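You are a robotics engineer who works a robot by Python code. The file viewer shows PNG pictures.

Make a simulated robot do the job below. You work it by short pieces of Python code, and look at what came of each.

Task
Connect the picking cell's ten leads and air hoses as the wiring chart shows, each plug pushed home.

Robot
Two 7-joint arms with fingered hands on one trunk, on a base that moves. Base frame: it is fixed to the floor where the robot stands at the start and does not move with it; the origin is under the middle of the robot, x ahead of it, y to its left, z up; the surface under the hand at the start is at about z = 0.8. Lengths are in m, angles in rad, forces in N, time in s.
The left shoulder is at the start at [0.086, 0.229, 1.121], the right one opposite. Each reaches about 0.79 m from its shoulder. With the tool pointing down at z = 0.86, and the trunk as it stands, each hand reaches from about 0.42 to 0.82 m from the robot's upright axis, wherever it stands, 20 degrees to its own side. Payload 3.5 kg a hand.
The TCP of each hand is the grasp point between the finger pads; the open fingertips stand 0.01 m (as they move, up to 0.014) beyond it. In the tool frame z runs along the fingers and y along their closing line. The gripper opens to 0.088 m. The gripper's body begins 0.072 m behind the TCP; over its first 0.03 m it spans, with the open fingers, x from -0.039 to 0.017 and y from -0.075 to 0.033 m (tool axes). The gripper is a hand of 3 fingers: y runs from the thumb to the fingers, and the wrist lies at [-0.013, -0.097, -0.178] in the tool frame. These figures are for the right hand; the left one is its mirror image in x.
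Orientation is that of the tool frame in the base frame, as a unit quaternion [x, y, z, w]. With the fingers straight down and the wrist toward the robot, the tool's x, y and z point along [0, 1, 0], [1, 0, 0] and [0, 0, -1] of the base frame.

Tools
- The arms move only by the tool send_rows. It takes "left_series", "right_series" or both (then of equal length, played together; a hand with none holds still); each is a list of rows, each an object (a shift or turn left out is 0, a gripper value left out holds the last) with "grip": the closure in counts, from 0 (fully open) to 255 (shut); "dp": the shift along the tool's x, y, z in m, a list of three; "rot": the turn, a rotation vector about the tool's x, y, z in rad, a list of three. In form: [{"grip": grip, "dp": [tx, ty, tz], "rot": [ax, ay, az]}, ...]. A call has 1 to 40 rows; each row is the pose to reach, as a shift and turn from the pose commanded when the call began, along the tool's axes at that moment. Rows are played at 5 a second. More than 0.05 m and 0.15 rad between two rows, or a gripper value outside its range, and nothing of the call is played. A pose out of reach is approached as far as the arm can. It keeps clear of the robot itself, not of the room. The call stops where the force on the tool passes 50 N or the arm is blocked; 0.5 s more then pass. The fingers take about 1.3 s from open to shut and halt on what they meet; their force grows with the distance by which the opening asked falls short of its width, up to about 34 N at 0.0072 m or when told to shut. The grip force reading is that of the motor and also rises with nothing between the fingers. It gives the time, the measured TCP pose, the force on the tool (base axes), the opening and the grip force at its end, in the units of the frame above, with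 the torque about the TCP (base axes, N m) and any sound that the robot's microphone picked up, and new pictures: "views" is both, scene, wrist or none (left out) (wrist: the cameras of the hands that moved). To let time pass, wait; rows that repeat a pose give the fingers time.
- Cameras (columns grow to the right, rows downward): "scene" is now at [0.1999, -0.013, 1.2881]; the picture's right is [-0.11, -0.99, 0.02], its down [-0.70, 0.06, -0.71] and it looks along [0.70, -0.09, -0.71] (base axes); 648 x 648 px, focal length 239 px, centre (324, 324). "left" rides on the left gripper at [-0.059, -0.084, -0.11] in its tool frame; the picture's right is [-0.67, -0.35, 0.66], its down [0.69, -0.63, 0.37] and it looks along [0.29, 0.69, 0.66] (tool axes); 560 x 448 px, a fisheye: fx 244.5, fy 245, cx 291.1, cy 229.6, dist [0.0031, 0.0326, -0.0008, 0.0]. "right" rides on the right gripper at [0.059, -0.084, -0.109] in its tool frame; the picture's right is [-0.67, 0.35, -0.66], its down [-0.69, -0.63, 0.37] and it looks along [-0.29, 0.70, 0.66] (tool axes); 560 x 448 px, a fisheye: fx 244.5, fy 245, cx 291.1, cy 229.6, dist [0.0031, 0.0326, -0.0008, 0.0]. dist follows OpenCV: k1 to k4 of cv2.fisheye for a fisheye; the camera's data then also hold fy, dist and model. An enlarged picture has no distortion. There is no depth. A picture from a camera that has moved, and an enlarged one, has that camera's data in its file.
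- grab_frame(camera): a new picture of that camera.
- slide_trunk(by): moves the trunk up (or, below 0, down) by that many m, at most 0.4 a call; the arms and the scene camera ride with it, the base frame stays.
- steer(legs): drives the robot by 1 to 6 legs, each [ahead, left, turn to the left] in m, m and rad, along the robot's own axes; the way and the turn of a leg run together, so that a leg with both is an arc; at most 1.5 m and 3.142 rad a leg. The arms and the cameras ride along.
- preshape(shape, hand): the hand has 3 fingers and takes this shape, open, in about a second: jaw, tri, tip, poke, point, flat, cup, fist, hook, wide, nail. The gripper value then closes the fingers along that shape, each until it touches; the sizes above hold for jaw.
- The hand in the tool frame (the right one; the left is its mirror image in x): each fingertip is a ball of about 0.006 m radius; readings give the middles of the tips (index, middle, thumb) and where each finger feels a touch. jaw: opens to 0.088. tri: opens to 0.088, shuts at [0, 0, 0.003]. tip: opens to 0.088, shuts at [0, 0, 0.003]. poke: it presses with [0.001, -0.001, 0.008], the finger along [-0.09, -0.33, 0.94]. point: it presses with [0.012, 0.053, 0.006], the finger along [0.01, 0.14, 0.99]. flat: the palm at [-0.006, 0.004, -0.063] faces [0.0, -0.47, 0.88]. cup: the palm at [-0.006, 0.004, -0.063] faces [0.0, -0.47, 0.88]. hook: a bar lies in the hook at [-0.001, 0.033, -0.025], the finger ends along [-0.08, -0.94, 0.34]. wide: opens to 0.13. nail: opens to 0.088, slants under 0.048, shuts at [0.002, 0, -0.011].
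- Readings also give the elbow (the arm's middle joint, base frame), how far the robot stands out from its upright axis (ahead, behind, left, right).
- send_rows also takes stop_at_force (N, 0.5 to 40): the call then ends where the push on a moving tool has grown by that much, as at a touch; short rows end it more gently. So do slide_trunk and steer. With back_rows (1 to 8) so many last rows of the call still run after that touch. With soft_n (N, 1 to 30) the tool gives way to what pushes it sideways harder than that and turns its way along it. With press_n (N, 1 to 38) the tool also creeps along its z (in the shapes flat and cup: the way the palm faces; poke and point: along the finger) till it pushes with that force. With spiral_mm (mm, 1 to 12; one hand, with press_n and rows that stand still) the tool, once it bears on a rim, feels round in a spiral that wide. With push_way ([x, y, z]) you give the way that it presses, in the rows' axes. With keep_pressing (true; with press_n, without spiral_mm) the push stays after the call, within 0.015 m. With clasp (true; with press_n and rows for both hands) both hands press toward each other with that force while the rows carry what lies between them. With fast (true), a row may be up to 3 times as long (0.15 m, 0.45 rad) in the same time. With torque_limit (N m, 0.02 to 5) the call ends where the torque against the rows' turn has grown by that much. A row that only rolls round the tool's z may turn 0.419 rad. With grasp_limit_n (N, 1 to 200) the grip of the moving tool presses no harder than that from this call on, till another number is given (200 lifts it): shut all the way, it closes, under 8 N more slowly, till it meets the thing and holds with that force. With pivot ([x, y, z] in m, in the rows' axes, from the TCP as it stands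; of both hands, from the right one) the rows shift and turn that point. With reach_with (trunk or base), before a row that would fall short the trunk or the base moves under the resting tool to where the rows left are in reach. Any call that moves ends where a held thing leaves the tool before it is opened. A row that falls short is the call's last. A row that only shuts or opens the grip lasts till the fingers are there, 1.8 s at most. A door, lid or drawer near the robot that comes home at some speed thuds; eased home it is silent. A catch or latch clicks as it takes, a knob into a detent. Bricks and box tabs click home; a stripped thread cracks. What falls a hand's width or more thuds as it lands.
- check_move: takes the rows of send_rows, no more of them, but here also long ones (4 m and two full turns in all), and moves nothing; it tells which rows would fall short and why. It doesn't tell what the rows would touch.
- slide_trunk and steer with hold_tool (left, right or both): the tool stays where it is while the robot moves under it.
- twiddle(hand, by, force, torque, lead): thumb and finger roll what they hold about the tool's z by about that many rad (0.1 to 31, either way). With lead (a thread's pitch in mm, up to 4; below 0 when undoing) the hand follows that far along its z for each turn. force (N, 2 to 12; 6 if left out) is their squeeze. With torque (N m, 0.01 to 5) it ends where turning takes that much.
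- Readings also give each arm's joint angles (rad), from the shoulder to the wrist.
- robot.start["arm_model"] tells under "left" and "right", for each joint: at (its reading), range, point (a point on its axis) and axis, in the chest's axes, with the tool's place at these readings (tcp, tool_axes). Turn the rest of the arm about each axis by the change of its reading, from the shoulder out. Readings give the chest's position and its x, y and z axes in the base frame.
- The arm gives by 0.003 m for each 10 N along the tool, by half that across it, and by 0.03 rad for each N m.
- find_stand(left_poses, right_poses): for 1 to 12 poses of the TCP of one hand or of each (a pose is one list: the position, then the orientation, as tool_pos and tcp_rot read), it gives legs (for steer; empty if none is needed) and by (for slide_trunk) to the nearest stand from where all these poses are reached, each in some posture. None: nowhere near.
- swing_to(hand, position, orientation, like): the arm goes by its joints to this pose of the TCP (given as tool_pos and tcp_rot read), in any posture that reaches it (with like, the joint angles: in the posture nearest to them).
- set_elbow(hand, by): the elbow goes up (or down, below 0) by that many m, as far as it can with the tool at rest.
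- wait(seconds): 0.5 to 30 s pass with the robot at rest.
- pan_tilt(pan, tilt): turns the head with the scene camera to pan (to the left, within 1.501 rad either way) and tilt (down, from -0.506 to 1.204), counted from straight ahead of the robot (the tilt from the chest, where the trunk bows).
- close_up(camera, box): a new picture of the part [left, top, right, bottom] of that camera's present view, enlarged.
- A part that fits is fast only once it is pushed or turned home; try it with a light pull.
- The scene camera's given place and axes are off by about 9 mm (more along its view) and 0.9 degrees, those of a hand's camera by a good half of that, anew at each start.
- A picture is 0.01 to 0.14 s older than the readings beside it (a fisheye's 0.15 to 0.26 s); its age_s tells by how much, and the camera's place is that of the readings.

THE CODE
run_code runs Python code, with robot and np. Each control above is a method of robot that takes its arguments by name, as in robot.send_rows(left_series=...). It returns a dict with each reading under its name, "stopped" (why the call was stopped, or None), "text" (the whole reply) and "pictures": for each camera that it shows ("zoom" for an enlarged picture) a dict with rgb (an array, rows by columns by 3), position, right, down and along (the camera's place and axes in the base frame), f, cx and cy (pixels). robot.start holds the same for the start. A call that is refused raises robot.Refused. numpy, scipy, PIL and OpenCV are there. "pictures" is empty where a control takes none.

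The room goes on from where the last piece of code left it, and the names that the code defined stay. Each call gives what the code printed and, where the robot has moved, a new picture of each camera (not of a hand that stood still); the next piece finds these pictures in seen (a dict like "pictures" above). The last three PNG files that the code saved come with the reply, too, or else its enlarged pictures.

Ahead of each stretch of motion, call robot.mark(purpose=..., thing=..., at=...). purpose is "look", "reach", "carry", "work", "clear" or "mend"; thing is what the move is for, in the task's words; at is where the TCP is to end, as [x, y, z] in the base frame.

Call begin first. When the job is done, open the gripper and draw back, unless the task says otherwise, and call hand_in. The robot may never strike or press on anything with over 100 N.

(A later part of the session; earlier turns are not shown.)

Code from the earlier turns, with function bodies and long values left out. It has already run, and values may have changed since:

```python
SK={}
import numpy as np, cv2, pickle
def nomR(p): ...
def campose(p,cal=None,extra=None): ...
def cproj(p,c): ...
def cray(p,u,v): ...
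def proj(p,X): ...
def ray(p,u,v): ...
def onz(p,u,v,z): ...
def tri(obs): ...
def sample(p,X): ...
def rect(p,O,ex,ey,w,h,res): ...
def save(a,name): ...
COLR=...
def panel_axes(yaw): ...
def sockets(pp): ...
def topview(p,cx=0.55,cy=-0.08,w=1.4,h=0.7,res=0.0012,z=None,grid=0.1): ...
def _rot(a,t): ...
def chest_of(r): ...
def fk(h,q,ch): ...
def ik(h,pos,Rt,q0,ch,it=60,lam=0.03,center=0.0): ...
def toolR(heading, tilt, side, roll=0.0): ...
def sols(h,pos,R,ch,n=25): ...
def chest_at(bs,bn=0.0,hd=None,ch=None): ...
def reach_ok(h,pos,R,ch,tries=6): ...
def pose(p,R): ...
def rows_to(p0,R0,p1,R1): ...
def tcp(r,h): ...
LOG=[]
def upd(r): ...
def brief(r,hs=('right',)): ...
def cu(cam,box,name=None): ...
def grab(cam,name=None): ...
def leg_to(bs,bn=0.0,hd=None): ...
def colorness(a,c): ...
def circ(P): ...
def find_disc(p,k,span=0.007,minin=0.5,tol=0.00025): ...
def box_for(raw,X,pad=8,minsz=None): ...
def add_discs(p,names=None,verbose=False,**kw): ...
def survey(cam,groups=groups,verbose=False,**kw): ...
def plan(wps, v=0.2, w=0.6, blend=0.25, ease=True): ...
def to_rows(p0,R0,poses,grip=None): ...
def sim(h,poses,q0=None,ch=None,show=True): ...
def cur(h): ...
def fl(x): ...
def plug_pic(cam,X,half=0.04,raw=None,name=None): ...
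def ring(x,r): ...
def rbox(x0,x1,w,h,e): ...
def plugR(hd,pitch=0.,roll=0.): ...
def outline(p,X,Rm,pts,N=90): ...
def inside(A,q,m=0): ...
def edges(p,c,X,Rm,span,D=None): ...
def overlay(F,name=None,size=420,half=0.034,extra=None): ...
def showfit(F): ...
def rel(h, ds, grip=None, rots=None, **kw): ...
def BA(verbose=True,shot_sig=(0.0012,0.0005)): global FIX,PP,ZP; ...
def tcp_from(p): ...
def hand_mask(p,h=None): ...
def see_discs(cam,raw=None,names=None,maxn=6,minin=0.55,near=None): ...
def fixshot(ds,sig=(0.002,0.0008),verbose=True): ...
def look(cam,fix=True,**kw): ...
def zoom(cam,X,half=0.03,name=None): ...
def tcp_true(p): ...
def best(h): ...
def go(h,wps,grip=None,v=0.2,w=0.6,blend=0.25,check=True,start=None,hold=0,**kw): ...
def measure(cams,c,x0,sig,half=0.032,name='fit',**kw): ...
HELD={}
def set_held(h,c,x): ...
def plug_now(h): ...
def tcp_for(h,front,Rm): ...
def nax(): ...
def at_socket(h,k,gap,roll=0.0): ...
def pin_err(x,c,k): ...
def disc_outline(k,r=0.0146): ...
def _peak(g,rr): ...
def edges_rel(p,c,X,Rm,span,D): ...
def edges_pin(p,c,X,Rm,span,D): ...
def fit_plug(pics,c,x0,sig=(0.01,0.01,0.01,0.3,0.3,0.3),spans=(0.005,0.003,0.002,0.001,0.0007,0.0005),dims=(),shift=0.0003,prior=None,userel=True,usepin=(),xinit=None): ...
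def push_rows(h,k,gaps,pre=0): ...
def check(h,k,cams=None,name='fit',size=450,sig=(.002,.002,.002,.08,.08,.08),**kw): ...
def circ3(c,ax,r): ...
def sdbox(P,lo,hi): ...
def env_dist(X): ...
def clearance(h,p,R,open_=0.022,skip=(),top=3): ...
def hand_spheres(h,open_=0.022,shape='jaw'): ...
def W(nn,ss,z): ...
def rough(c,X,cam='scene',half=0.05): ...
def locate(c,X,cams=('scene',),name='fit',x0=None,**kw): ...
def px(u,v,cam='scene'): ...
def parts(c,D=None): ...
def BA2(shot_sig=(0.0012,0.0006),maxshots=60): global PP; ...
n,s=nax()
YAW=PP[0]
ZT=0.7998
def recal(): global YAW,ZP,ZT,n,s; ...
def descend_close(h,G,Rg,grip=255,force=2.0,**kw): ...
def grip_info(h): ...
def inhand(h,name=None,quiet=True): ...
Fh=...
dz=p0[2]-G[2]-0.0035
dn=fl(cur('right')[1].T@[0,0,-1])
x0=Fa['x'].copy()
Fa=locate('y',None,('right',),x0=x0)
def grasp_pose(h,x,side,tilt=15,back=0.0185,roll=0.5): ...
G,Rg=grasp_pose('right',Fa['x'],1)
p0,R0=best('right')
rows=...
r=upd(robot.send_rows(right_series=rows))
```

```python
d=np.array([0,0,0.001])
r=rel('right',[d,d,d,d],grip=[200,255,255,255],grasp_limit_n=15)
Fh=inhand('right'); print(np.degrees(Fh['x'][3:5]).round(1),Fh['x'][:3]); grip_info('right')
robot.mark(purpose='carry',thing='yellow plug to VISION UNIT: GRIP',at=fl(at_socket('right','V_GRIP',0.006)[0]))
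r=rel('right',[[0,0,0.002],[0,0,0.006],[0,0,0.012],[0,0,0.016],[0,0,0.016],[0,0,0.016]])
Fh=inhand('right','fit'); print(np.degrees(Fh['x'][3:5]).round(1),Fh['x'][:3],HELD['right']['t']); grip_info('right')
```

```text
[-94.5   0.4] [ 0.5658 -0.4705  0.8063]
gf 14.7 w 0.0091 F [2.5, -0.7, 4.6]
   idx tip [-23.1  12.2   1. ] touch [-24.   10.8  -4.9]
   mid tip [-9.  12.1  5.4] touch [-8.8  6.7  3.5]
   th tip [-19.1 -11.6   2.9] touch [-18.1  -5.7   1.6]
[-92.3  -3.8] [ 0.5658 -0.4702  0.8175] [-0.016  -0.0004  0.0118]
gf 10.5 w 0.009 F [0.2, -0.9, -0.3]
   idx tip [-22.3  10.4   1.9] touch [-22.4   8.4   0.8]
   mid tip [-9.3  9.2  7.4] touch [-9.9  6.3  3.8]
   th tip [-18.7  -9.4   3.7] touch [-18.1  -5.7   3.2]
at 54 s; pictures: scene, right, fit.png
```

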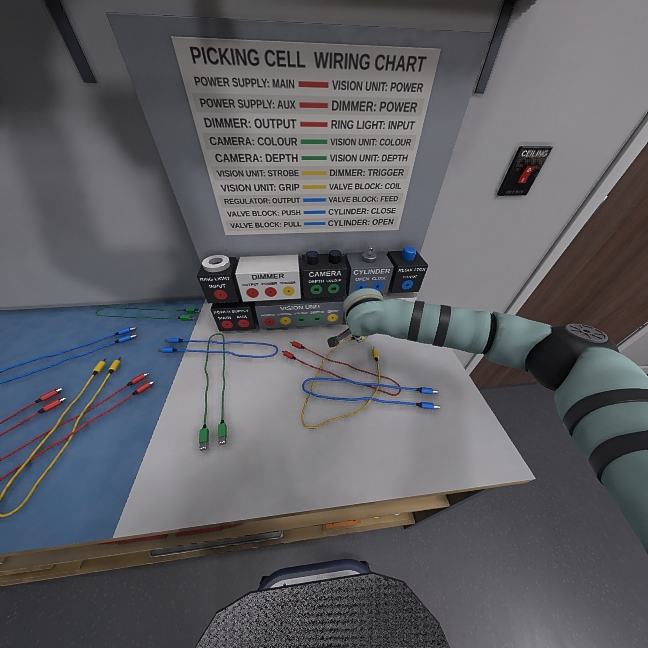

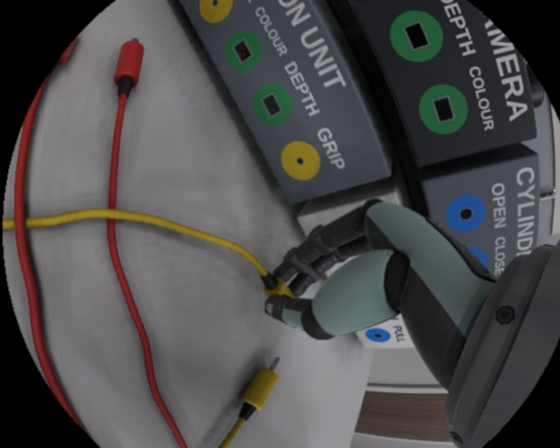

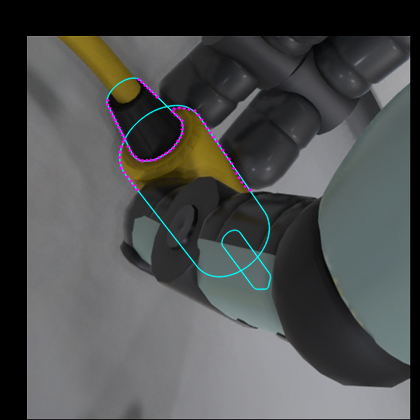

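```python
def path_clear(h,poses,open_=0.014,skip=()):
    out={}
    for p,R in poses:
        for a,e,v in clearance(h,p,R,open_,skip,top=6): out[(a,e)]=min(out.get((a,e),999),v)
    return sorted([(v,a,e) for (a,e),v in out.items()])[:4]
p0,R0=best('right'); pe,Re=at_socket('right','V_GRIP',0.006)
wps=[(p0+[0,0,0.015]-0.005*n,R0),(pe-0.025*n+[0,0,0.004],Re),(pe,Re)]
print(path_clear('right',plan([(p0,R0)]+wps,0.08)), clearance('right',*at_socket('right','V_GRIP',-0.0135),0.014,top=5))
r=go('right',wps,v=0.08,hold=2); brief(r)
Fh=check('right','V_GRIP',sig=(.003,.003,.003,.12,.12,.1)); set_held('right','y',Fh['x']); grip_info('right')
```

```text
[(23, 'mid', 'units'), (25, 'dip', 'units'), (25, 'pip', 'units'), (32, 'th', 'units')] [('mid', 'units', 3), ('dip', 'units', 6), ('pip', 'units', 9), ('th', 'units', 12), ('flange', 'units', 14)]
t 58.1 stopped: None 
right [0.6035, -0.3988, 0.8428] F [-0.3, -1.0, -0.8] T [0.03, -0.02, -0.02] w 0.0077 gf 10.1 q [1.403, 0.747, -1.086, 1.162, 2.04, -1.047, -0.846] elb [0.2747, -0.6023, 1.0352]
fix r33 [ 0.6 -1.8 -0.3 -1.1 -0.9  1. ] ['COIL', 'D_TRIG', 'D_POW', 'D_OUT', 'V_STR', 'V_POW'] rms 0.13
rigid : tip gap 6.3 right -0.1 up 0.9 mm; yaw -0.1 pitch 0.2 roll -0.1
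fix s33 [-0.   0.3 -0.  -0.1 -0.  -0. ] ['D_TRIG', 'C_DEP', 'D_POW', 'D_OUT', 'V_COL', 'V_STR', 'V_DEP', 'V_POW'] rms 0.14
front [ 0.622  -0.4018  0.8343] hd,pitch,roll [-9.4 -4.  -0.1] sd [0.26 0.16 0.25] [0.1 0.2 0. ] inl ['b0 28/32 0.04', 'r0 46/46 0.05', 'b1 35/61 0.18', 'r1 43/43 0.04'] sh [[-0.1, 0.1], [-0.2, -0.0]]
seen  : tip gap 6.7 right -1.0 up -3.1 mm; yaw -0.3 pitch -4.0 roll -0.1
gf 10.1 w 0.0077 F [-0.3, -1.0, -0.8]
   idx tip [-22.6  11.4   2.4] touch [-23.2   7.6   1.3]
   mid tip [-9.5  9.1  8.7] touch [-8.7  5.8  4.7]
   th tip [-19.   -9.6   4.9] touch [-19.6  -6.2   3.5]
at 58 s; pictures: scene, right, fit.png
```

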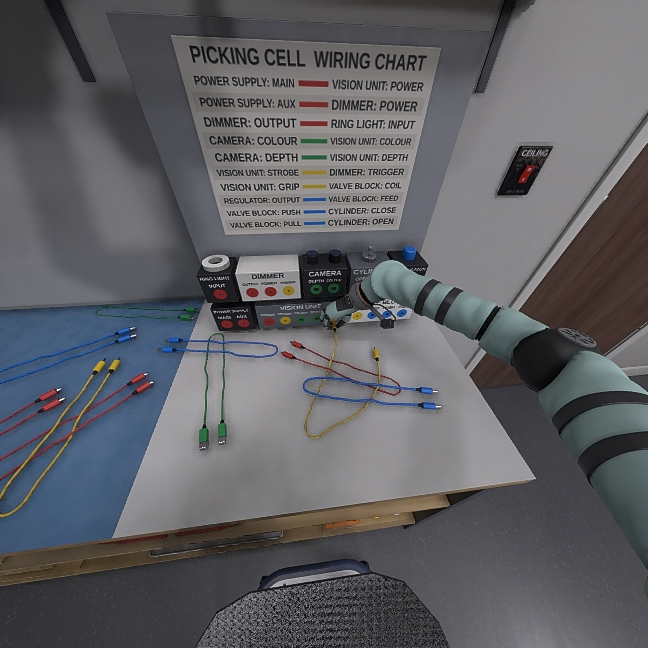

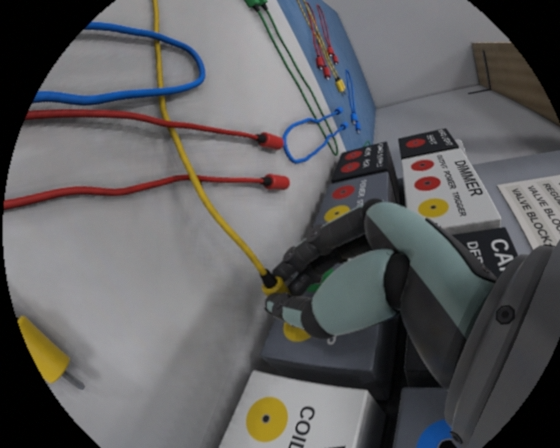

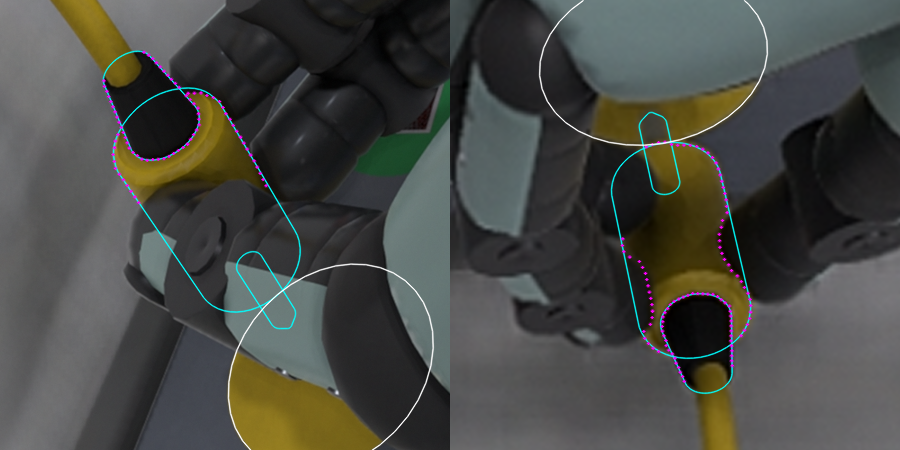

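```python
r=upd(robot.send_rows(right_series=push_rows('right','V_GRIP',[0.004,0.0015,0.0015,0.0015]))); brief(r)
Fh=check('right','V_GRIP',sig=(.003,.003,.003,.12,.12,.1)); set_held('right','y',Fh['x']); grip_info('right')
```

```text
t 59.0 stopped: None 
right [0.6095, -0.4012, 0.8435] F [0.8, 0.0, -0.2] T [0.02, 0.03, 0.03] w 0.0081 gf 10.8 q [1.381, 0.763, -1.075, 1.203, 1.977, -0.984, -0.88] elb [0.2695, -0.6054, 1.0312]
fix r34 [-0.8 -1.3 -0.8 -0.7  0.4 -1. ] ['COIL', 'D_TRIG', 'D_POW', 'D_OUT', 'V_STR', 'V_POW'] rms 0.21
rigid : tip gap 1.6 right 0.5 up -0.8 mm; yaw 0.2 pitch -0.1 roll -0.0
fix s34 [-0.1  0.3 -0.1 -0.2 -0.   0. ] ['D_TRIG', 'C_DEP', 'D_POW', 'D_OUT', 'V_COL', 'V_STR', 'V_DEP', 'V_POW'] rms 0.15
front [ 0.6274 -0.4037  0.8351] hd,pitch,roll [-8.  -0.6 -0. ] sd [0.27 0.16 0.26] [0.1 0.2 0. ] inl ['b0 29/34 0.10', 'r0 45/45 0.07', 'b1 31/62 0.29', 'r1 43/43 0.06'] sh [[-0.1, 0.1], [-0.3, -0.0]]
seen  : tip gap 1.1 right -0.3 up -1.6 mm; yaw 1.0 pitch -0.6 roll -0.0
gf 10.8 w 0.0081 F [0.8, 0.0, -0.2]
   idx tip [-23.4   9.7   3.6] touch [-23.3   7.4   2.1]
   mid tip [-10.    8.7   9.2] touch [-9.6  5.2  4.7]
   th tip [-19.8 -11.1   6. ] touch [-19.3  -6.    4.4]
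at 59 s; pictures: scene, right, fit.png
```

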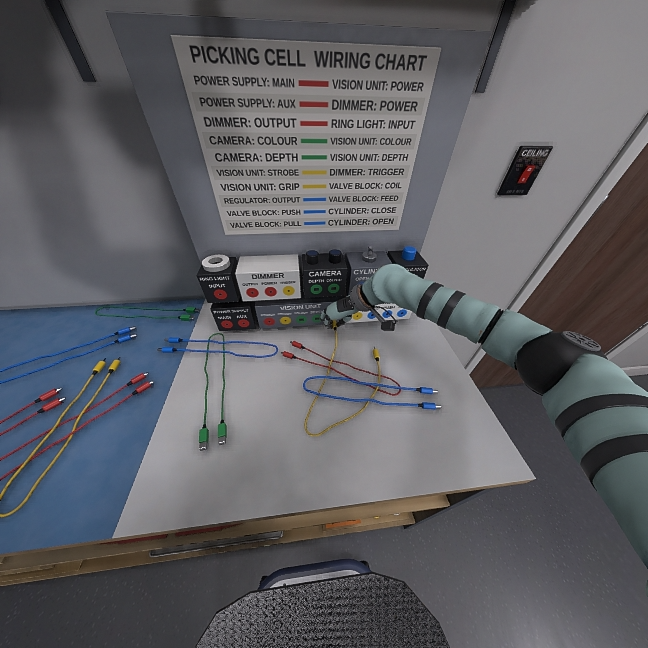

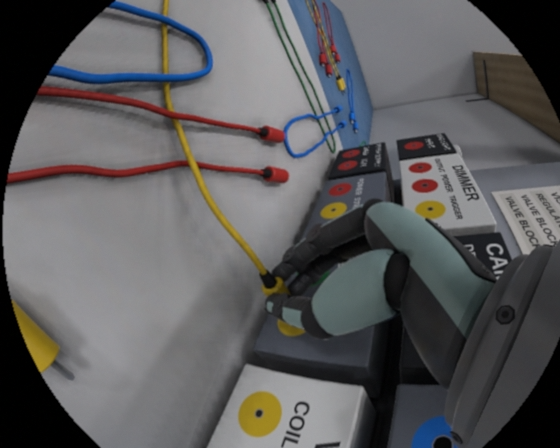

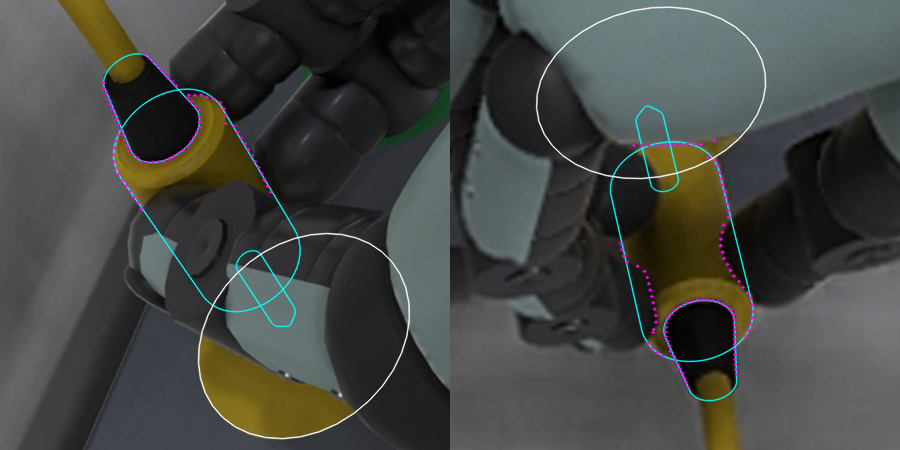

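```python
robot.mark(purpose='work',thing='push the yellow plug into VISION UNIT: GRIP',at=fl(at_socket('right','V_GRIP',-0.0135)[0]))
p0,R0=best('right'); d=SK['V_GRIP']-(Fh['x'][:3]+0.0135*plugR(*Fh['x'][3:])[:,0]); lat=d-(d@n)*n+[0,0,0.0002]
ds=[lat,lat]+[lat+n*t for t in np.arange(0.0012,0.0101,0.0015)]
r=rel('right',ds,stop_at_force=3.5); brief(r)
Fh=check('right','V_GRIP',sig=(.003,.003,.003,.12,.12,.1)); set_held('right','y',Fh['x']); grip_info('right')
```

```text
t 61.2 stopped: stopped in row 8 (right hand): the force on the tool changed by as much as was asked; the commanded pose now lies on the row's line, as far along as the tool got 
right [0.6145, -0.401, 0.8458] F [-1.7, 1.1, 0.2] T [-0.01, 0.01, 0.01] w 0.0071 gf 15.1 q [1.389, 0.744, -1.065, 1.161, 1.993, -1.002, -0.901] elb [0.2735, -0.6042, 1.0311]
fix r35 [ 0.7 -0.6  0.2  1.6  0.3  0.9] ['COIL', 'D_TRIG', 'D_POW', 'D_OUT', 'V_STR', 'V_POW'] rms 0.24
rigid : tip gap -4.7 right -1.2 up 1.1 mm; yaw 1.1 pitch -0.7 roll 0.0
fix s35 [ 0.   0.3 -0.  -0.1 -0.  -0. ] ['D_TRIG', 'C_DEP', 'D_POW', 'D_OUT', 'V_COL', 'V_STR', 'V_DEP', 'V_POW'] rms 0.13
front [ 0.6315 -0.4044  0.8372] hd,pitch,roll [-9.4 -2.9  0. ] sd [0.26 0.17 0.25] [0.2 0.2 0. ] inl ['b0 33/34 0.05', 'r0 42/44 0.06', 'b1 24/62 0.82', 'r1 43/43 0.04'] sh [[0.2, 0.2], [-0.1, 0.3]]
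seen  : tip gap -3.0 right 0.0 up -0.0 mm; yaw -0.3 pitch -2.9 roll 0.0
gf 15.1 w 0.0071 F [-1.7, 1.1, 0.2]
   idx tip [-22.4  10.7   2. ] touch [-21.9   8.    2.5]
   mid tip [-9.   9.4  9.5] touch [-8.3  6.8  3.8]
   th tip [-18.4  -8.8   6. ] touch [-17.7  -6.    2.8]
at 61 s; pictures: scene, right, fit.png
```

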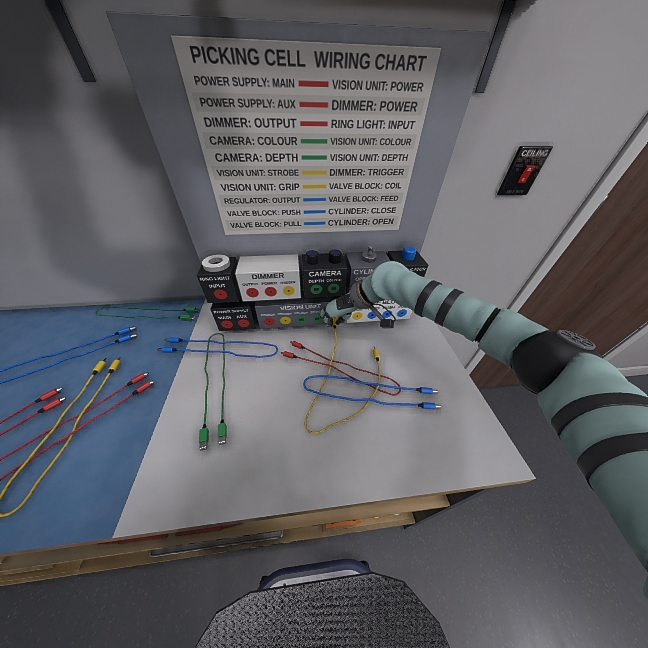

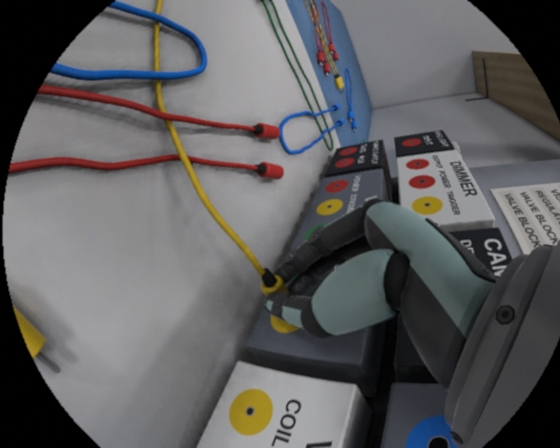

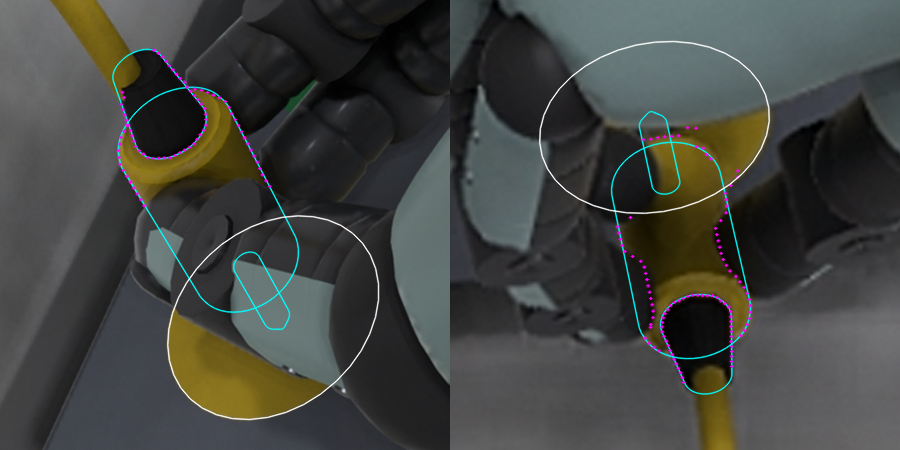

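```python
lat=np.array([0,0,-0.0013])
ds=[lat*min(1,(i+1)/2)+n*t for i,t in enumerate(np.arange(0.001,0.0141,0.0015))]
r=rel('right',ds,stop_at_force=10); brief(r); print(r['text'][-250:])
Fh=check('right','V_GRIP',sig=(.003,.003,.003,.12,.12,.1)); set_held('right','y',Fh['x']); grip_info('right')
```

```text
t 63.7 stopped: stopped in row 9 (right hand): the force on the tool changed by as much as was asked; the commanded pose now lies on the row's line, as far along as the tool got 
right [0.6221, -0.402, 0.8457] F [-4.9, 1.9, 2.2] T [0.02, 0.01, -0.01] w 0.0076 gf 4.7 q [1.396, 0.712, -1.051, 1.096, 2.012, -1.025, -0.937] elb [0.277, -0.5956, 1.0317]
1], [0.1638, 0.9865, 0.0006], [0.2091, -0.0353, 0.9773]]
head pan, tilt: [-0.112, 0.572]
stopped in row 9 (right hand): the force on the tool changed by as much as was asked; the commanded pose now lies on the row's line, as far along as the tool got
fix r36 [ 0.7 -0.8 -0.5 -1.2 -0.3  1.1] ['COIL', 'V_COL', 'V_STR', 'D_TRIG', 'D_POW', 'D_OUT'] rms 0.13
rigid : tip gap -10.7 right 0.1 up -0.0 mm; yaw -0.3 pitch -2.8 roll 0.0
fix s36 [ 0.   0.3 -0.1 -0.1  0.  -0.1] ['D_TRIG', 'C_DEP', 'D_POW', 'D_OUT', 'V_COL', 'V_STR', 'V_DEP', 'V_POW'] rms 0.17
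front [ 0.6373 -0.4055  0.8366] hd,pitch,roll [-9.6  1.3  0. ] sd [0.26 0.17 0.26] [0.2 0.2 0. ] inl ['b0 36/37 0.06', 'r0 46/46 0.05', 'b1 30/49 0.21', 'r1 43/43 0.06'] sh [[-0.1, 0.0], [-0.1, -0.0]]
seen  : tip gap -8.9 right 0.3 up 0.3 mm; yaw -0.5 pitch 1.3 roll 0.0
gf 4.7 w 0.0076 F [-4.9, 1.9, 2.2]
   idx tip [-19.5   9.5   5.3] touch [-18.8   6.2   3.8]
   mid tip [-6.5  7.3 10.6] touch [-7.8  6.4  5.6]
   th tip [-16.8  -8.    6.2] touch [-17.1  -4.2   5.3]
at 64 s; pictures: scene, right, fit.png
```

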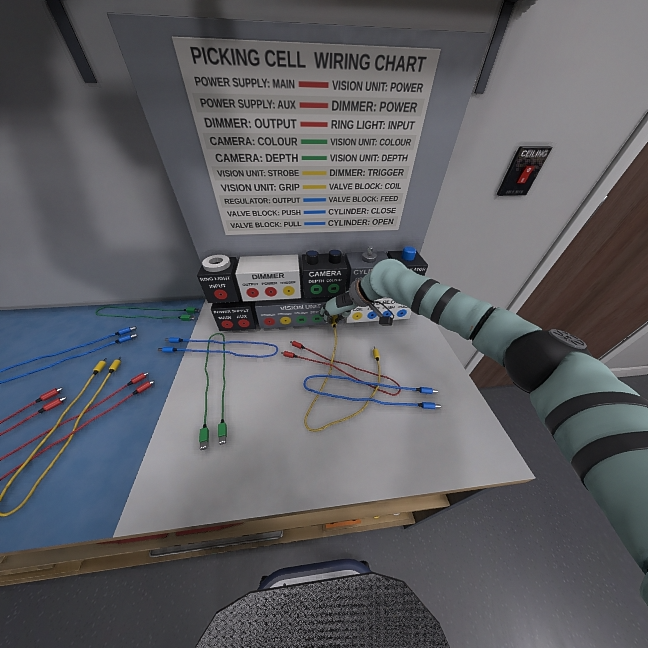

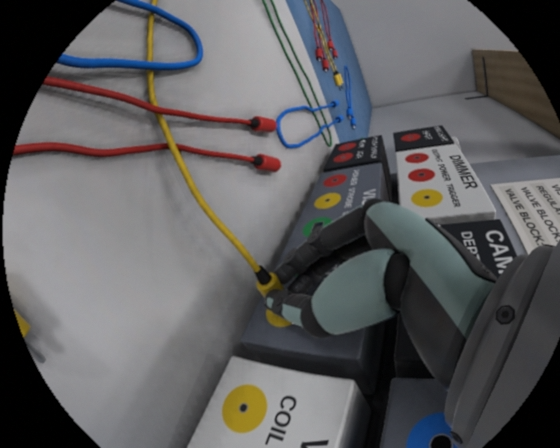

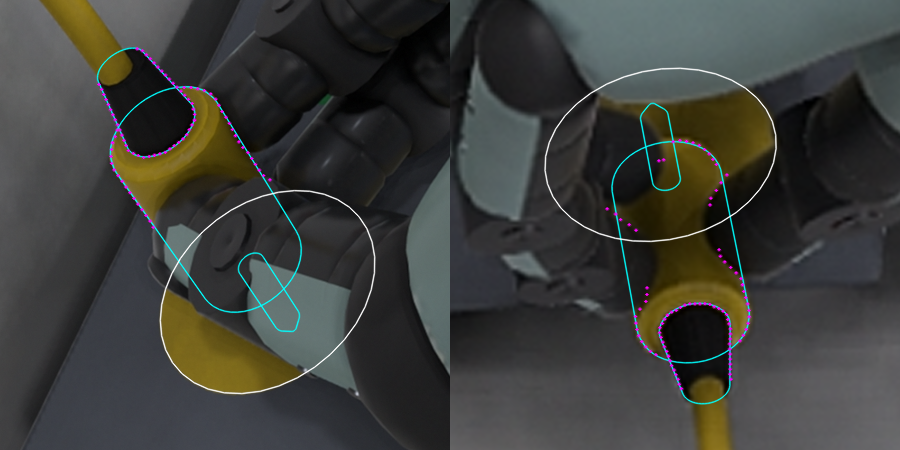

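```python
xs=Fh['x'].copy()
d=np.array([0,0,-0.0085])-0.0025*n
r=rel('right',[-0.001*n,-0.002*n,d*0.6-0.001*n,d,d,d,d],grip=[200,200,200,200,200,255,255],grasp_limit_n=30); brief(r)
set_held('right','y',xs)
Fh=check('right','V_GRIP',sig=(.003,.003,.003,.12,.12,.1)); set_held('right','y',Fh['x']); grip_info('right')
```

```text
t 69.0 stopped: None 
right [0.6214, -0.4026, 0.8339] F [-0.4, -1.1, -3.5] T [-0.01, 0.03, 0.01] w 0.0051 gf 29.8 q [1.377, 0.714, -1.052, 1.112, 1.993, -1.005, -0.937] elb [0.2739, -0.5959, 1.026]
fix r37 [ 0.2 -0.4  0.8 -1.2  0.1 -0.3] ['COIL', 'V_STR', 'D_TRIG', 'D_POW', 'D_OUT', 'V_POW', 'AUX', 'MAIN'] rms 0.14
rigid : tip gap -8.9 right 0.3 up 0.3 mm; yaw -0.5 pitch 1.3 roll 0.0
fix s37 [-0.1  0.3 -0.  -0.1  0.   0.1] ['D_TRIG', 'C_DEP', 'D_POW', 'D_OUT', 'V_COL', 'V_STR', 'V_DEP', 'V_POW'] rms 0.16
front [ 0.6379 -0.4054  0.8373] hd,pitch,roll [-9.3 -3.6  0. ] sd [0.27 0.18 0.25] [0.2 0.2 0. ] inl ['b0 31/32 0.05', 'r0 38/40 0.05', 'b1 23/51 0.32', 'r1 35/35 0.06'] sh [[-0.0, 0.1], [-0.1, -0.0]]
seen  : tip gap -9.5 right -0.1 up -0.1 mm; yaw -0.2 pitch -3.6 roll 0.0
gf 29.8 w 0.0051 F [-0.4, -1.1, -3.5]
   idx tip [-20.6   5.   -9.1] touch [-21.9   5.7  -4. ]
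   mid tip [-9.2  9.5 -3.6] touch [-9.8  7.4 -1.8]
   th tip [-16.   -7.7  -5.8] touch [-17.1  -6.3  -2.2]
at 69 s; pictures: scene, right, fit.png
```

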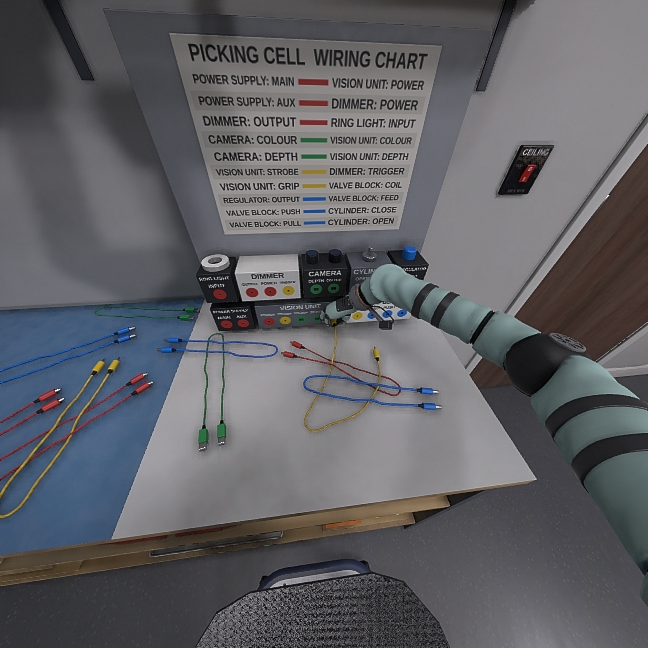

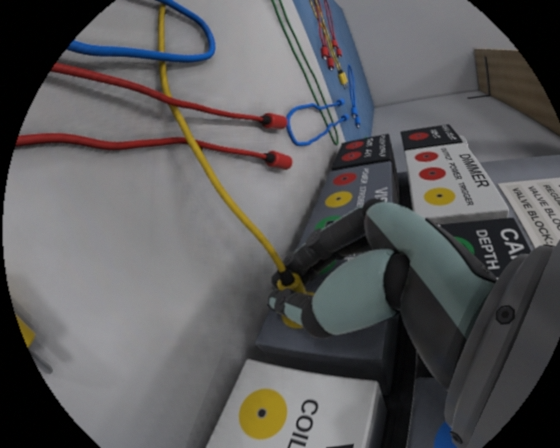

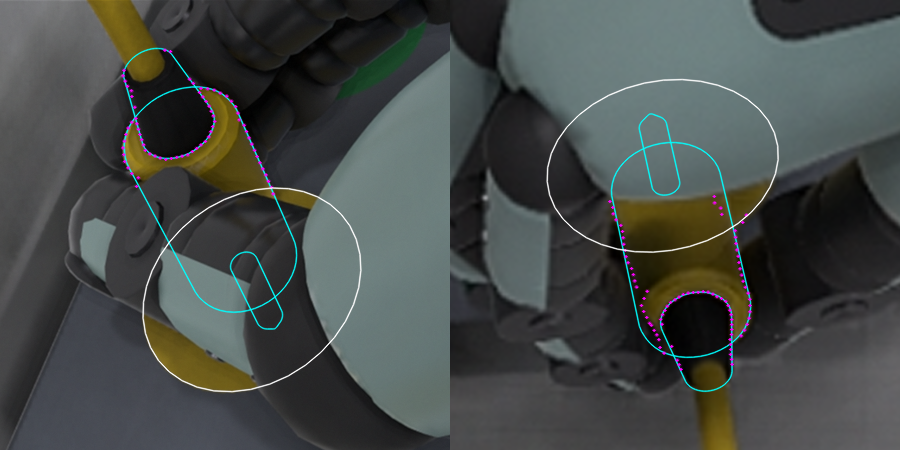

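```python
lat=np.array([0,0,-0.001])
ds=[lat+n*t for t in np.arange(0.001,0.0161,0.0015)]
r=rel('right',ds,stop_at_force=24); brief(r); print(r['text'][-300:])
Fh=check('right','V_GRIP',sig=(.004,.004,.003,.12,.12,.1)); set_held('right','y',Fh['x']); grip_info('right')
```

```text
t 72.0 stopped: stopped in row 11 (right hand): the force on the tool changed by as much as was asked; the commanded pose now lies on the row's line, as far along as the tool got 
right [0.6299, -0.4031, 0.8298] F [-8.5, -1.2, -1.5] T [-0.01, -0.04, 0.07] w 0.0052 gf 30.3 q [1.381, 0.665, -1.028, 1.014, 2.025, -1.038, -1.012] elb [0.2812, -0.5827, 1.0227]
055, 1.0915]
chest axes: [[0.9638, -0.1597, -0.2133], [0.1638, 0.9865, 0.0014], [0.2102, -0.0363, 0.977]]
head pan, tilt: [-0.112, 0.572]
stopped in row 11 (right hand): the force on the tool changed by as much as was asked; the commanded pose now lies on the row's line, as far along as the tool got
fix r38 [ 0.6 -0.6 -1.3 -0.3 -0.7  0.6] ['COIL', 'V_COL', 'V_STR', 'D_TRIG', 'D_POW', 'D_OUT'] rms 0.14
rigid : tip gap -17.3 right -1.3 up -4.8 mm; yaw 0.8 pitch -3.5 roll -0.0
fix s38 [ 0.   0.2 -0.  -0.1 -0.   0. ] ['D_TRIG', 'C_DEP', 'D_POW', 'D_OUT', 'V_COL', 'V_STR', 'V_DEP', 'V_POW'] rms 0.13
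front [ 0.6382 -0.4051  0.8371] hd,pitch,roll [-11.2  -2.8  -0. ] sd [0.25 0.17 0.23] [0.2 0.2 0. ] inl ['b0 31/36 0.05', 'r0 44/45 0.05', 'b1 32/54 0.22', 'r1 41/41 0.06'] sh [[-0.1, -0.0], [-0.1, -0.1]]
seen  : tip gap -9.8 right 0.1 up -0.0 mm; yaw -2.1 pitch -2.8 roll -0.0
gf 30.3 w 0.0052 F [-8.5, -1.2, -1.5]
   idx tip [-12.9   2.1 -13.2] touch [-18.8   6.5  -0.6]
   mid tip [-2.6  7.2 -7.7] touch [-2.1  4.8 -4.7]
   th tip [-13.9  -4.7 -10.4] touch [-15.5  -4.1  -5. ]
at 72 s; pictures: scene, right, fit.png
```

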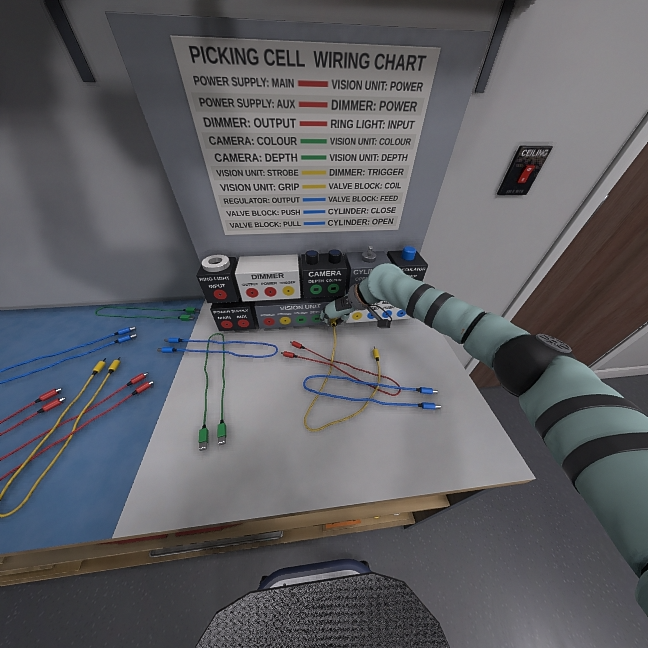

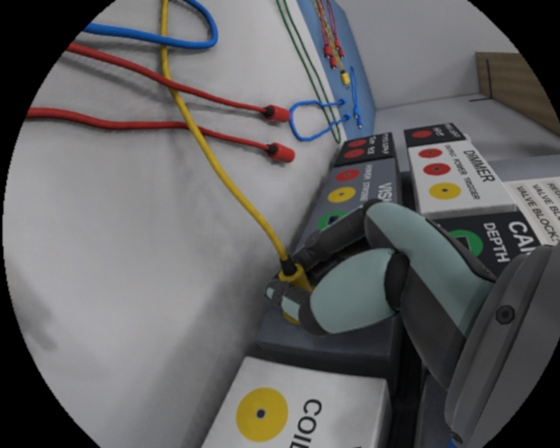

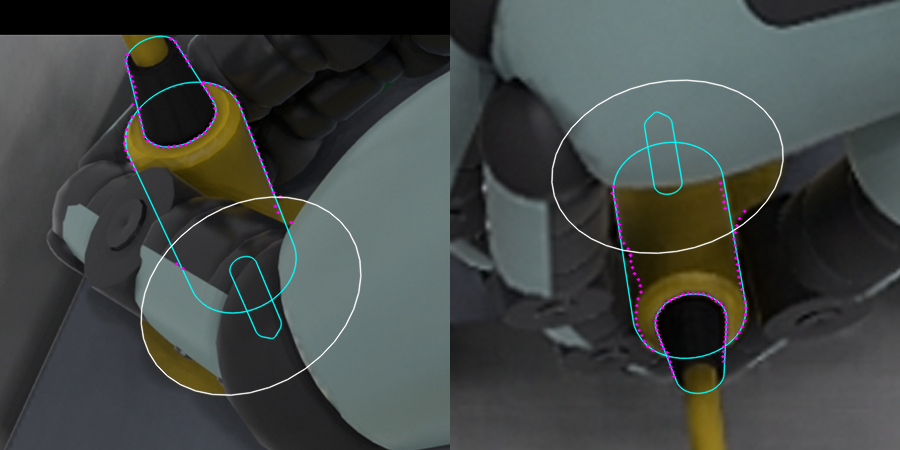

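```python
for L_ in LOG[-4:]: print([k for k in L_ if k not in robot.start], L_['text'].split('\n')[-1][:150])
xs=Fh['x'].copy()
robot.mark(purpose='look',thing='yellow plug in VISION UNIT: GRIP: is it home',at=fl(best('right')[0]-0.03*n+[0,0,0.03]))
up=np.array([0,0,1.])
r=rel('right',[-0.002*n,-0.003*n,-0.008*n+0.006*up,-0.016*n+0.016*up,-0.026*n+0.026*up,-0.03*n+0.03*up,-0.03*n+0.03*up,-0.03*n+0.03*up],grip=[190]*8); brief(r)
Fs=measure(['right','scene','left'],'y',xs,(.003,.003,.003,.1,.1,.1),half=0.028,spans=(0.003,0.002,0.002,0.001,0.0007,0.0005),name=None); print(pin_err(Fs['x'],'y','V_GRIP'))
overlay(Fs,'fit',size=450,half=0.03,extra=[disc_outline('V_GRIP')]);
save(np.hstack([cv2.resize(p['rgb'],(500,500)) for p in Fs['pics']]),'views')
```

```text
['right_touch', "right joints allow a turn about the tool's z of", 'stopped in row 8 (right hand)'] stopped in row 8 (right hand): the force on the tool changed by as much as was asked; the commanded pose now lies on the row's line, as far along as t
['right_touch', "right joints allow a turn about the tool's z of", 'stopped in row 9 (right hand)'] stopped in row 9 (right hand): the force on the tool changed by as much as was asked; the commanded pose now lies on the row's line, as far along as t
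['left_mean force', 'right_mean force', 'right_touch', "right joints allow a turn about the tool's z of"] head pan, tilt: [-0.112, 0.572]
['right_touch', "right joints allow a turn about the tool's z of", 'stopped in row 11 (right hand)'] stopped in row 11 (right hand): the force on the tool changed by as much as was asked; the commanded pose now lies on the row's line, as far along as 
t 74.5 stopped: None 
right [0.6007, -0.4, 0.8604] F [0.0, 0.5, -0.5] T [0.0, -0.02, 0.02] w 0.0243 gf 0.1 q [1.386, 0.792, -1.049, 1.262, 1.972, -1.025, -0.827] elb [0.266, -0.6152, 1.0365]
fix r39 [-0.9  0.4  0.1 -0.5 -0.6  0.2] ['COIL', 'V_DEP', 'V_STR', 'V_POW', 'D_POW', 'D_OUT', 'RING'] rms 0.18
fix s39 [-0.   0.3 -0.  -0.1 -0.   0. ] ['D_TRIG', 'C_DEP', 'D_POW', 'D_OUT', 'V_COL', 'V_STR', 'V_DEP', 'V_POW'] rms 0.15
fix l39 [-0.4  0.7 -1.1 -0.2  0.8 -0.1] ['C_DEP', 'C_COL', 'D_TRIG', 'OPEN', 'D_POW', 'V_DEP', 'V_COL', 'V_STR'] rms 0.29
front [ 0.6377 -0.4059  0.8377] hd,pitch,roll [-9.7 -0.2 -0. ] sd [0.3  0.18 0.34] [0.2 0.2 0. ] inl ['b0 29/29 0.03', 'r0 47/47 0.04', 'b1 52/69 0.10', 'r1 43/43 0.05', 'b2 14/73 1.23', 'r2 0/0 0.00'] sh [[-0.1, -0.2], [-0.8, 0.1], [0.3, -0.7]]
tip gap -9.4 right 0.6 up 1.1 mm; yaw -0.7 pitch -0.2 roll -0.0
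at 75 s; pictures: scene, right, fit.png, views.png
```

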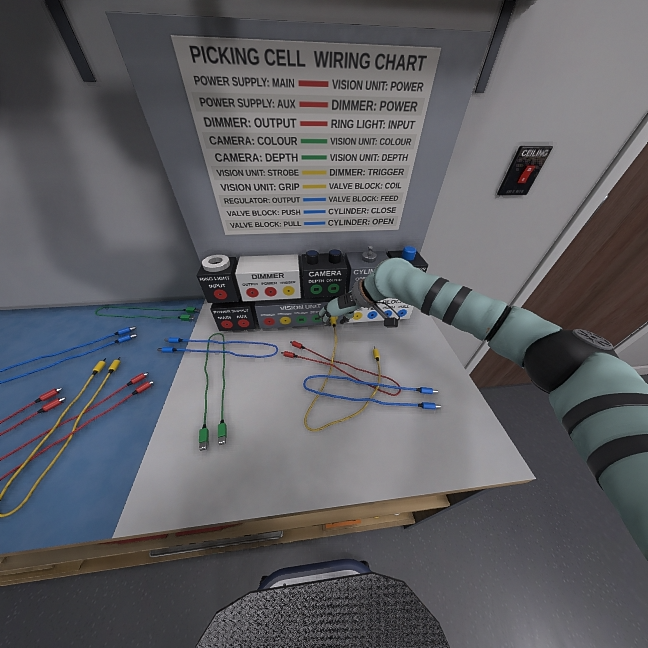

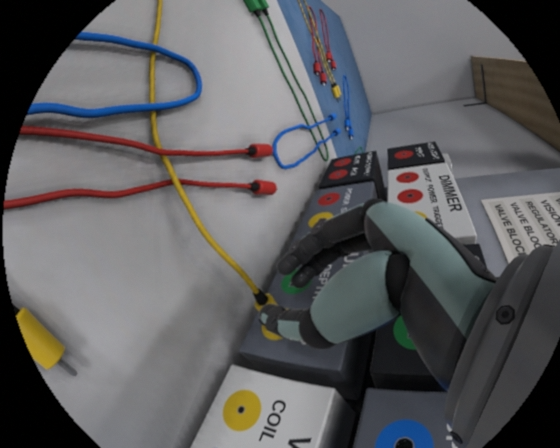

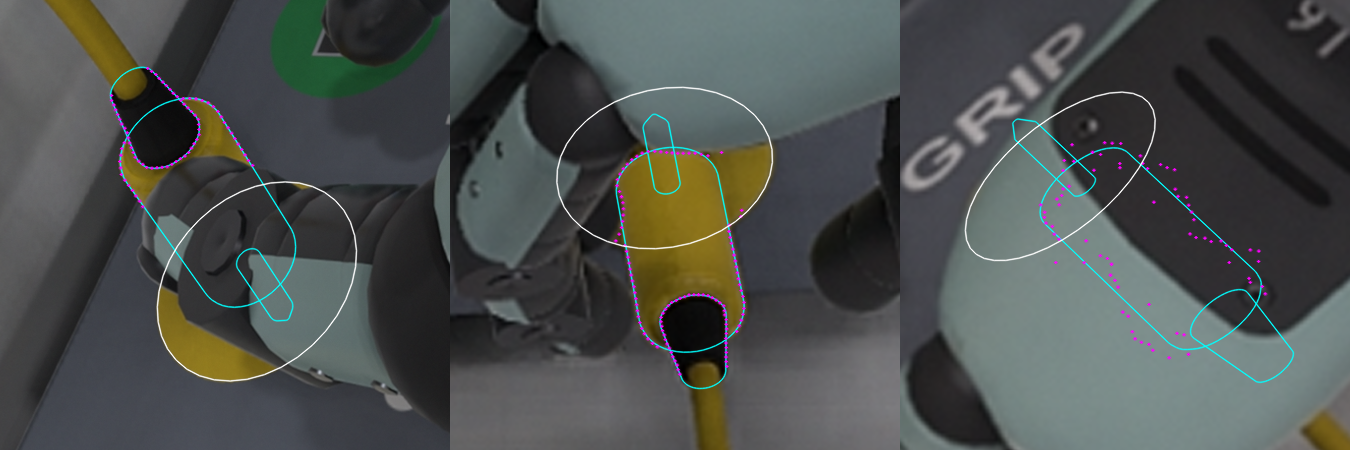

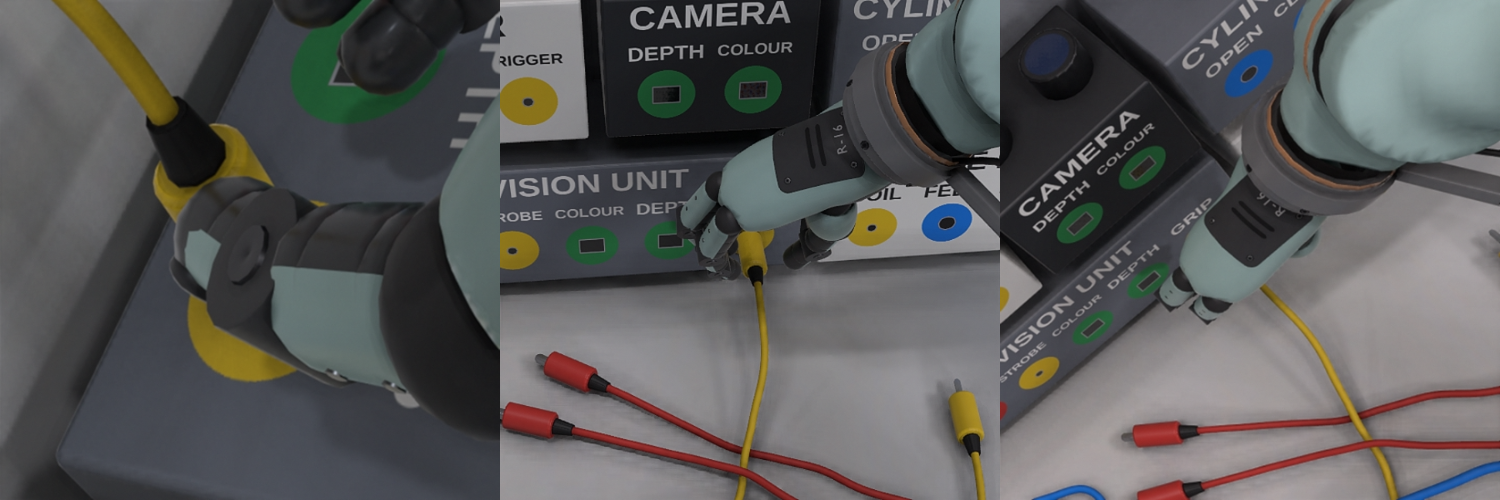

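```python
def tip_pose(front,hd,side,tilt,back,up=0.0,roll=0.0):
    Rg=toolR(hd,np.radians(tilt),side,roll); a=plugR(hd)[:,0]
    return front-back*a+[0,0,up]-Rg@np.array([0,-0.0005,0.003]),Rg
front=SK['V_GRIP']-n*(0.0135-0.0095)
G,Rg=tip_pose(front,YAW,1,45,0.026+0.008,0.001); print(clearance('right',G+0.004*n,Rg,0.008))
st=best('right')
robot.mark(purpose='reach',thing='shoulder of the yellow plug in VISION UNIT: GRIP',at=fl(G))
r=upd(robot.preshape(shape='tip',hand='right'))
r=go('right',[(G+[0,0,0.02]-0.005*n,Rg),(G,Rg)],grip=(80,205,0,0.5),v=0.05,w=0.45,start=st,hold=2); brief(r); print(best('right')[0]-G)
p0,R0=best('right')
r=upd(robot.send_rows(right_series=to_rows(p0,R0,[(G,Rg)]*4,[205,255,255,255]),grasp_limit_n=14))
set_held('right','y',np.r_[front,YAW,0,0])
Fh=check('right','V_GRIP',sig=(.002,.002,.002,.06,.06,.1)); set_held('right','y',Fh['x']); grip_info('right')
```

```text
[('mid', 'units', 22), ('th', 'units', 28), ('dip', 'units', 29)]
t 77.9 stopped: None 
right [0.6034, -0.4003, 0.8377] F [-0.4, -0.4, -0.1] T [-0.01, 0.02, 0.0] w 0.0161 gf 0.0 q [1.229, 0.862, -1.072, 1.52, 1.356, -0.604, -0.77] elb [0.2372, -0.6409, 1.0069]
fix r41 [-0.4 -0.5  0.2 -0.2  0.6 -0.4] ['COIL', 'V_STR', 'V_POW', 'D_OUT', 'RING', 'AUX', 'MAIN'] rms 0.13
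[-0.0002 -0.0008 -0.002 ]
fix r42 [ 1.3 -0.1  0.2 -0.7 -0.3 -0.4] ['COIL', 'V_GRIP', 'C_COL', 'V_STR', 'V_POW', 'AUX', 'MAIN'] rms 0.20
rigid : tip gap -9.5 right 0.0 up 0.0 mm; yaw 0.0 pitch -0.0 roll 0.0
fix s42 [-0.   0.3 -0.1 -0.2 -0.  -0. ] ['D_TRIG', 'C_DEP', 'D_POW', 'D_OUT', 'V_COL', 'V_STR', 'V_DEP', 'V_POW'] rms 0.16
front [ 0.6397 -0.405   0.8369] hd,pitch,roll [-5.9  9.7  0. ] sd [0.34 0.15 0.22] [0.3 0.2 0. ] inl ['b0 32/40 0.09', 'r0 3/6 0.25', 'b1 27/68 0.66', 'r1 0/0 0.00'] sh [[0.0, 0.1], [-0.1, 0.1]]
seen  : tip gap -11.0 right -1.5 up 2.6 mm; yaw 3.1 pitch 9.7 roll 0.0
gf 14.2 w 0.0 F [-1.7, -0.1, -0.7]
   idx tip [-34.8   7.8   5.4] touch [-34.1   4.2   6.1]
   mid tip [-55.3   0.2  49.4] touch None
   th tip [-36.1  -5.2   7.3] touch [-33.4  -1.    6. ]
at 79 s; pictures: scene, right, fit.png
```

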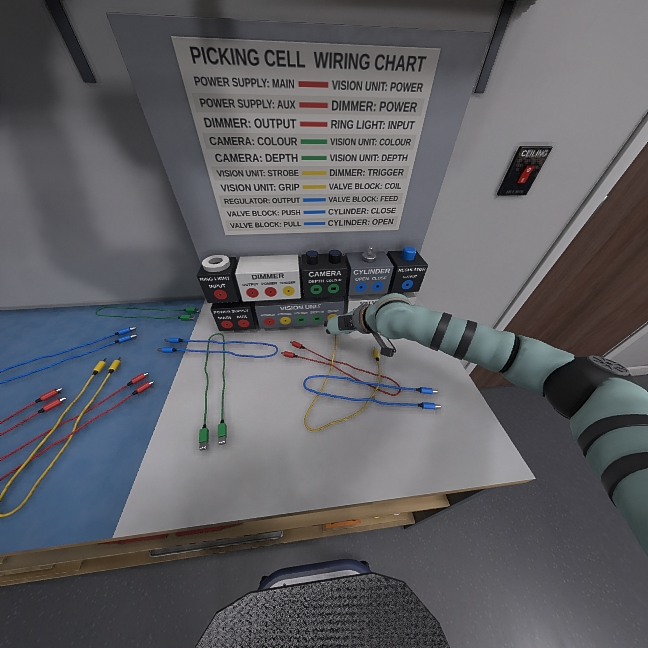

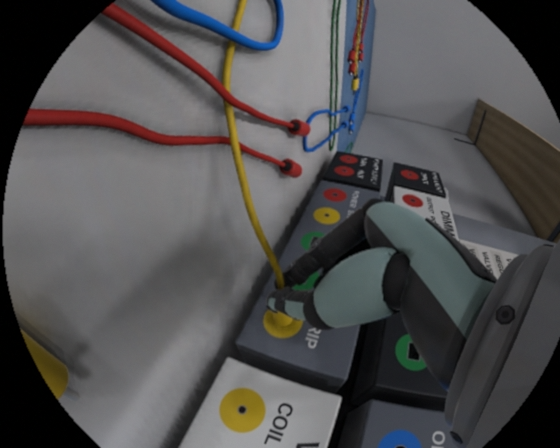

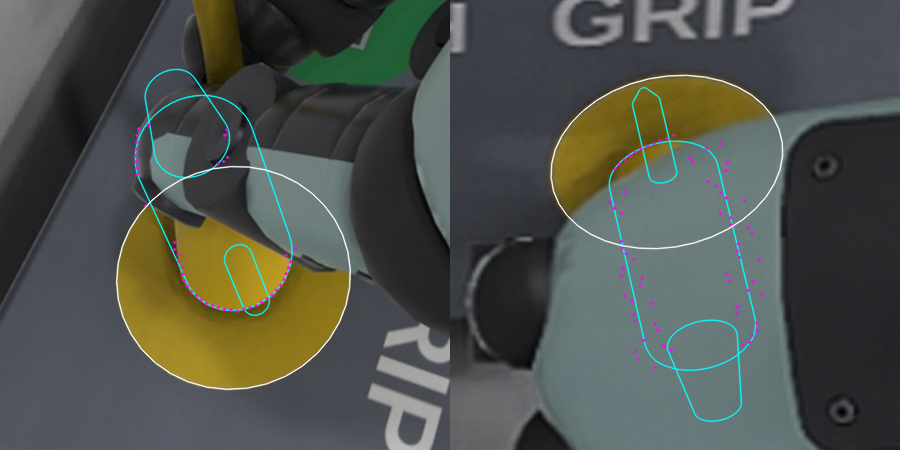

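```python
import io,contextlib
def depth(k,cams,d0_=0.002,name=None,quiet=True,size=400):
    c=COLR[k]; bestF=None
    with contextlib.redirect_stdout(io.StringIO()):
        pics=[zoom(cm,SK[k]-0.014*n,0.028) for cm in cams]
    for g in (0.0,0.002,0.004):
        F=fit_plug(pics,c,np.r_[SK[k]-g*n,YAW,0,0],sig=(.004,.004,.004,.01,.01,.01),spans=(0.002,0.0015,0.001,0.0007,0.0005),shift=0.0002,
                   prior=lambda x:np.r_[(x[:3]-SK[k])@s/0.00015,(x[2]-SK[k][2])/0.00015])
        if bestF is None or F['score']>bestF['score']: bestF=F
    F=bestF; g=-(F['x'][:3]-SK[k])@n
    print(k,'shoulder gap %.1f mm'%(g*1000),'+-%.2f'%(np.hypot(*F['sd'][:2])*1000),F['inl'])
    if name: overlay(F,name,size=size,half=0.028,extra=[disc_outline(k)])
    return g,F
def extra_keys(r): return {k:r[k] for k in r if k not in robot.start and 'touch' not in k and 'joints allow' not in k and 'mean force' not in k and not k.startswith('stopped')}
set_held('right','y',np.r_[front,YAW,0,0])
g,F_=depth('V_GRIP',['right'])
robot.mark(purpose='work',thing='push the yellow plug home in VISION UNIT: GRIP',at=fl(G+0.005*n))
for i in range(2):
    r=rel('right',[0.0015*n,0.003*n,0.003*n,0.003*n]); print(r['right_mean force'] if 'right_mean force' in r else r['right_ft_force'],r['right_gripper_force'],(np.array(r['right_fingertips'])[[0,2]]*1000).round(1).tolist(),extra_keys(r))
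    g,F_=depth('V_GRIP',['right'],name='fit'); print('tcp moved',((best('right')[0]-G)@np.array([n,s,up]).T*1000).round(1))
```

```text
V_GRIP shoulder gap 3.2 mm +-0.52 ['b0 32/34 0.04', 'r0 3/6 0.22']
[-6.31, 0.59, 0.09] 14.3 [[1.7, 5.4, 4.0], [0.2, -7.0, 2.4]] {}
V_GRIP shoulder gap 3.0 mm +-0.52 ['b0 32/33 0.05', 'r0 5/10 0.30']
tcp moved [ 0.7 -0.1  0.9]
[-9.41, 1.48, -0.02] 14.5 [[1.7, 5.4, 4.0], [0.2, -7.0, 2.4]] {}
V_GRIP shoulder gap 1.5 mm +-0.52 ['b0 31/32 0.03', 'r0 5/10 0.29']
tcp moved [2.5 0.  0.7]
at 81 s; pictures: scene, fit.png
```

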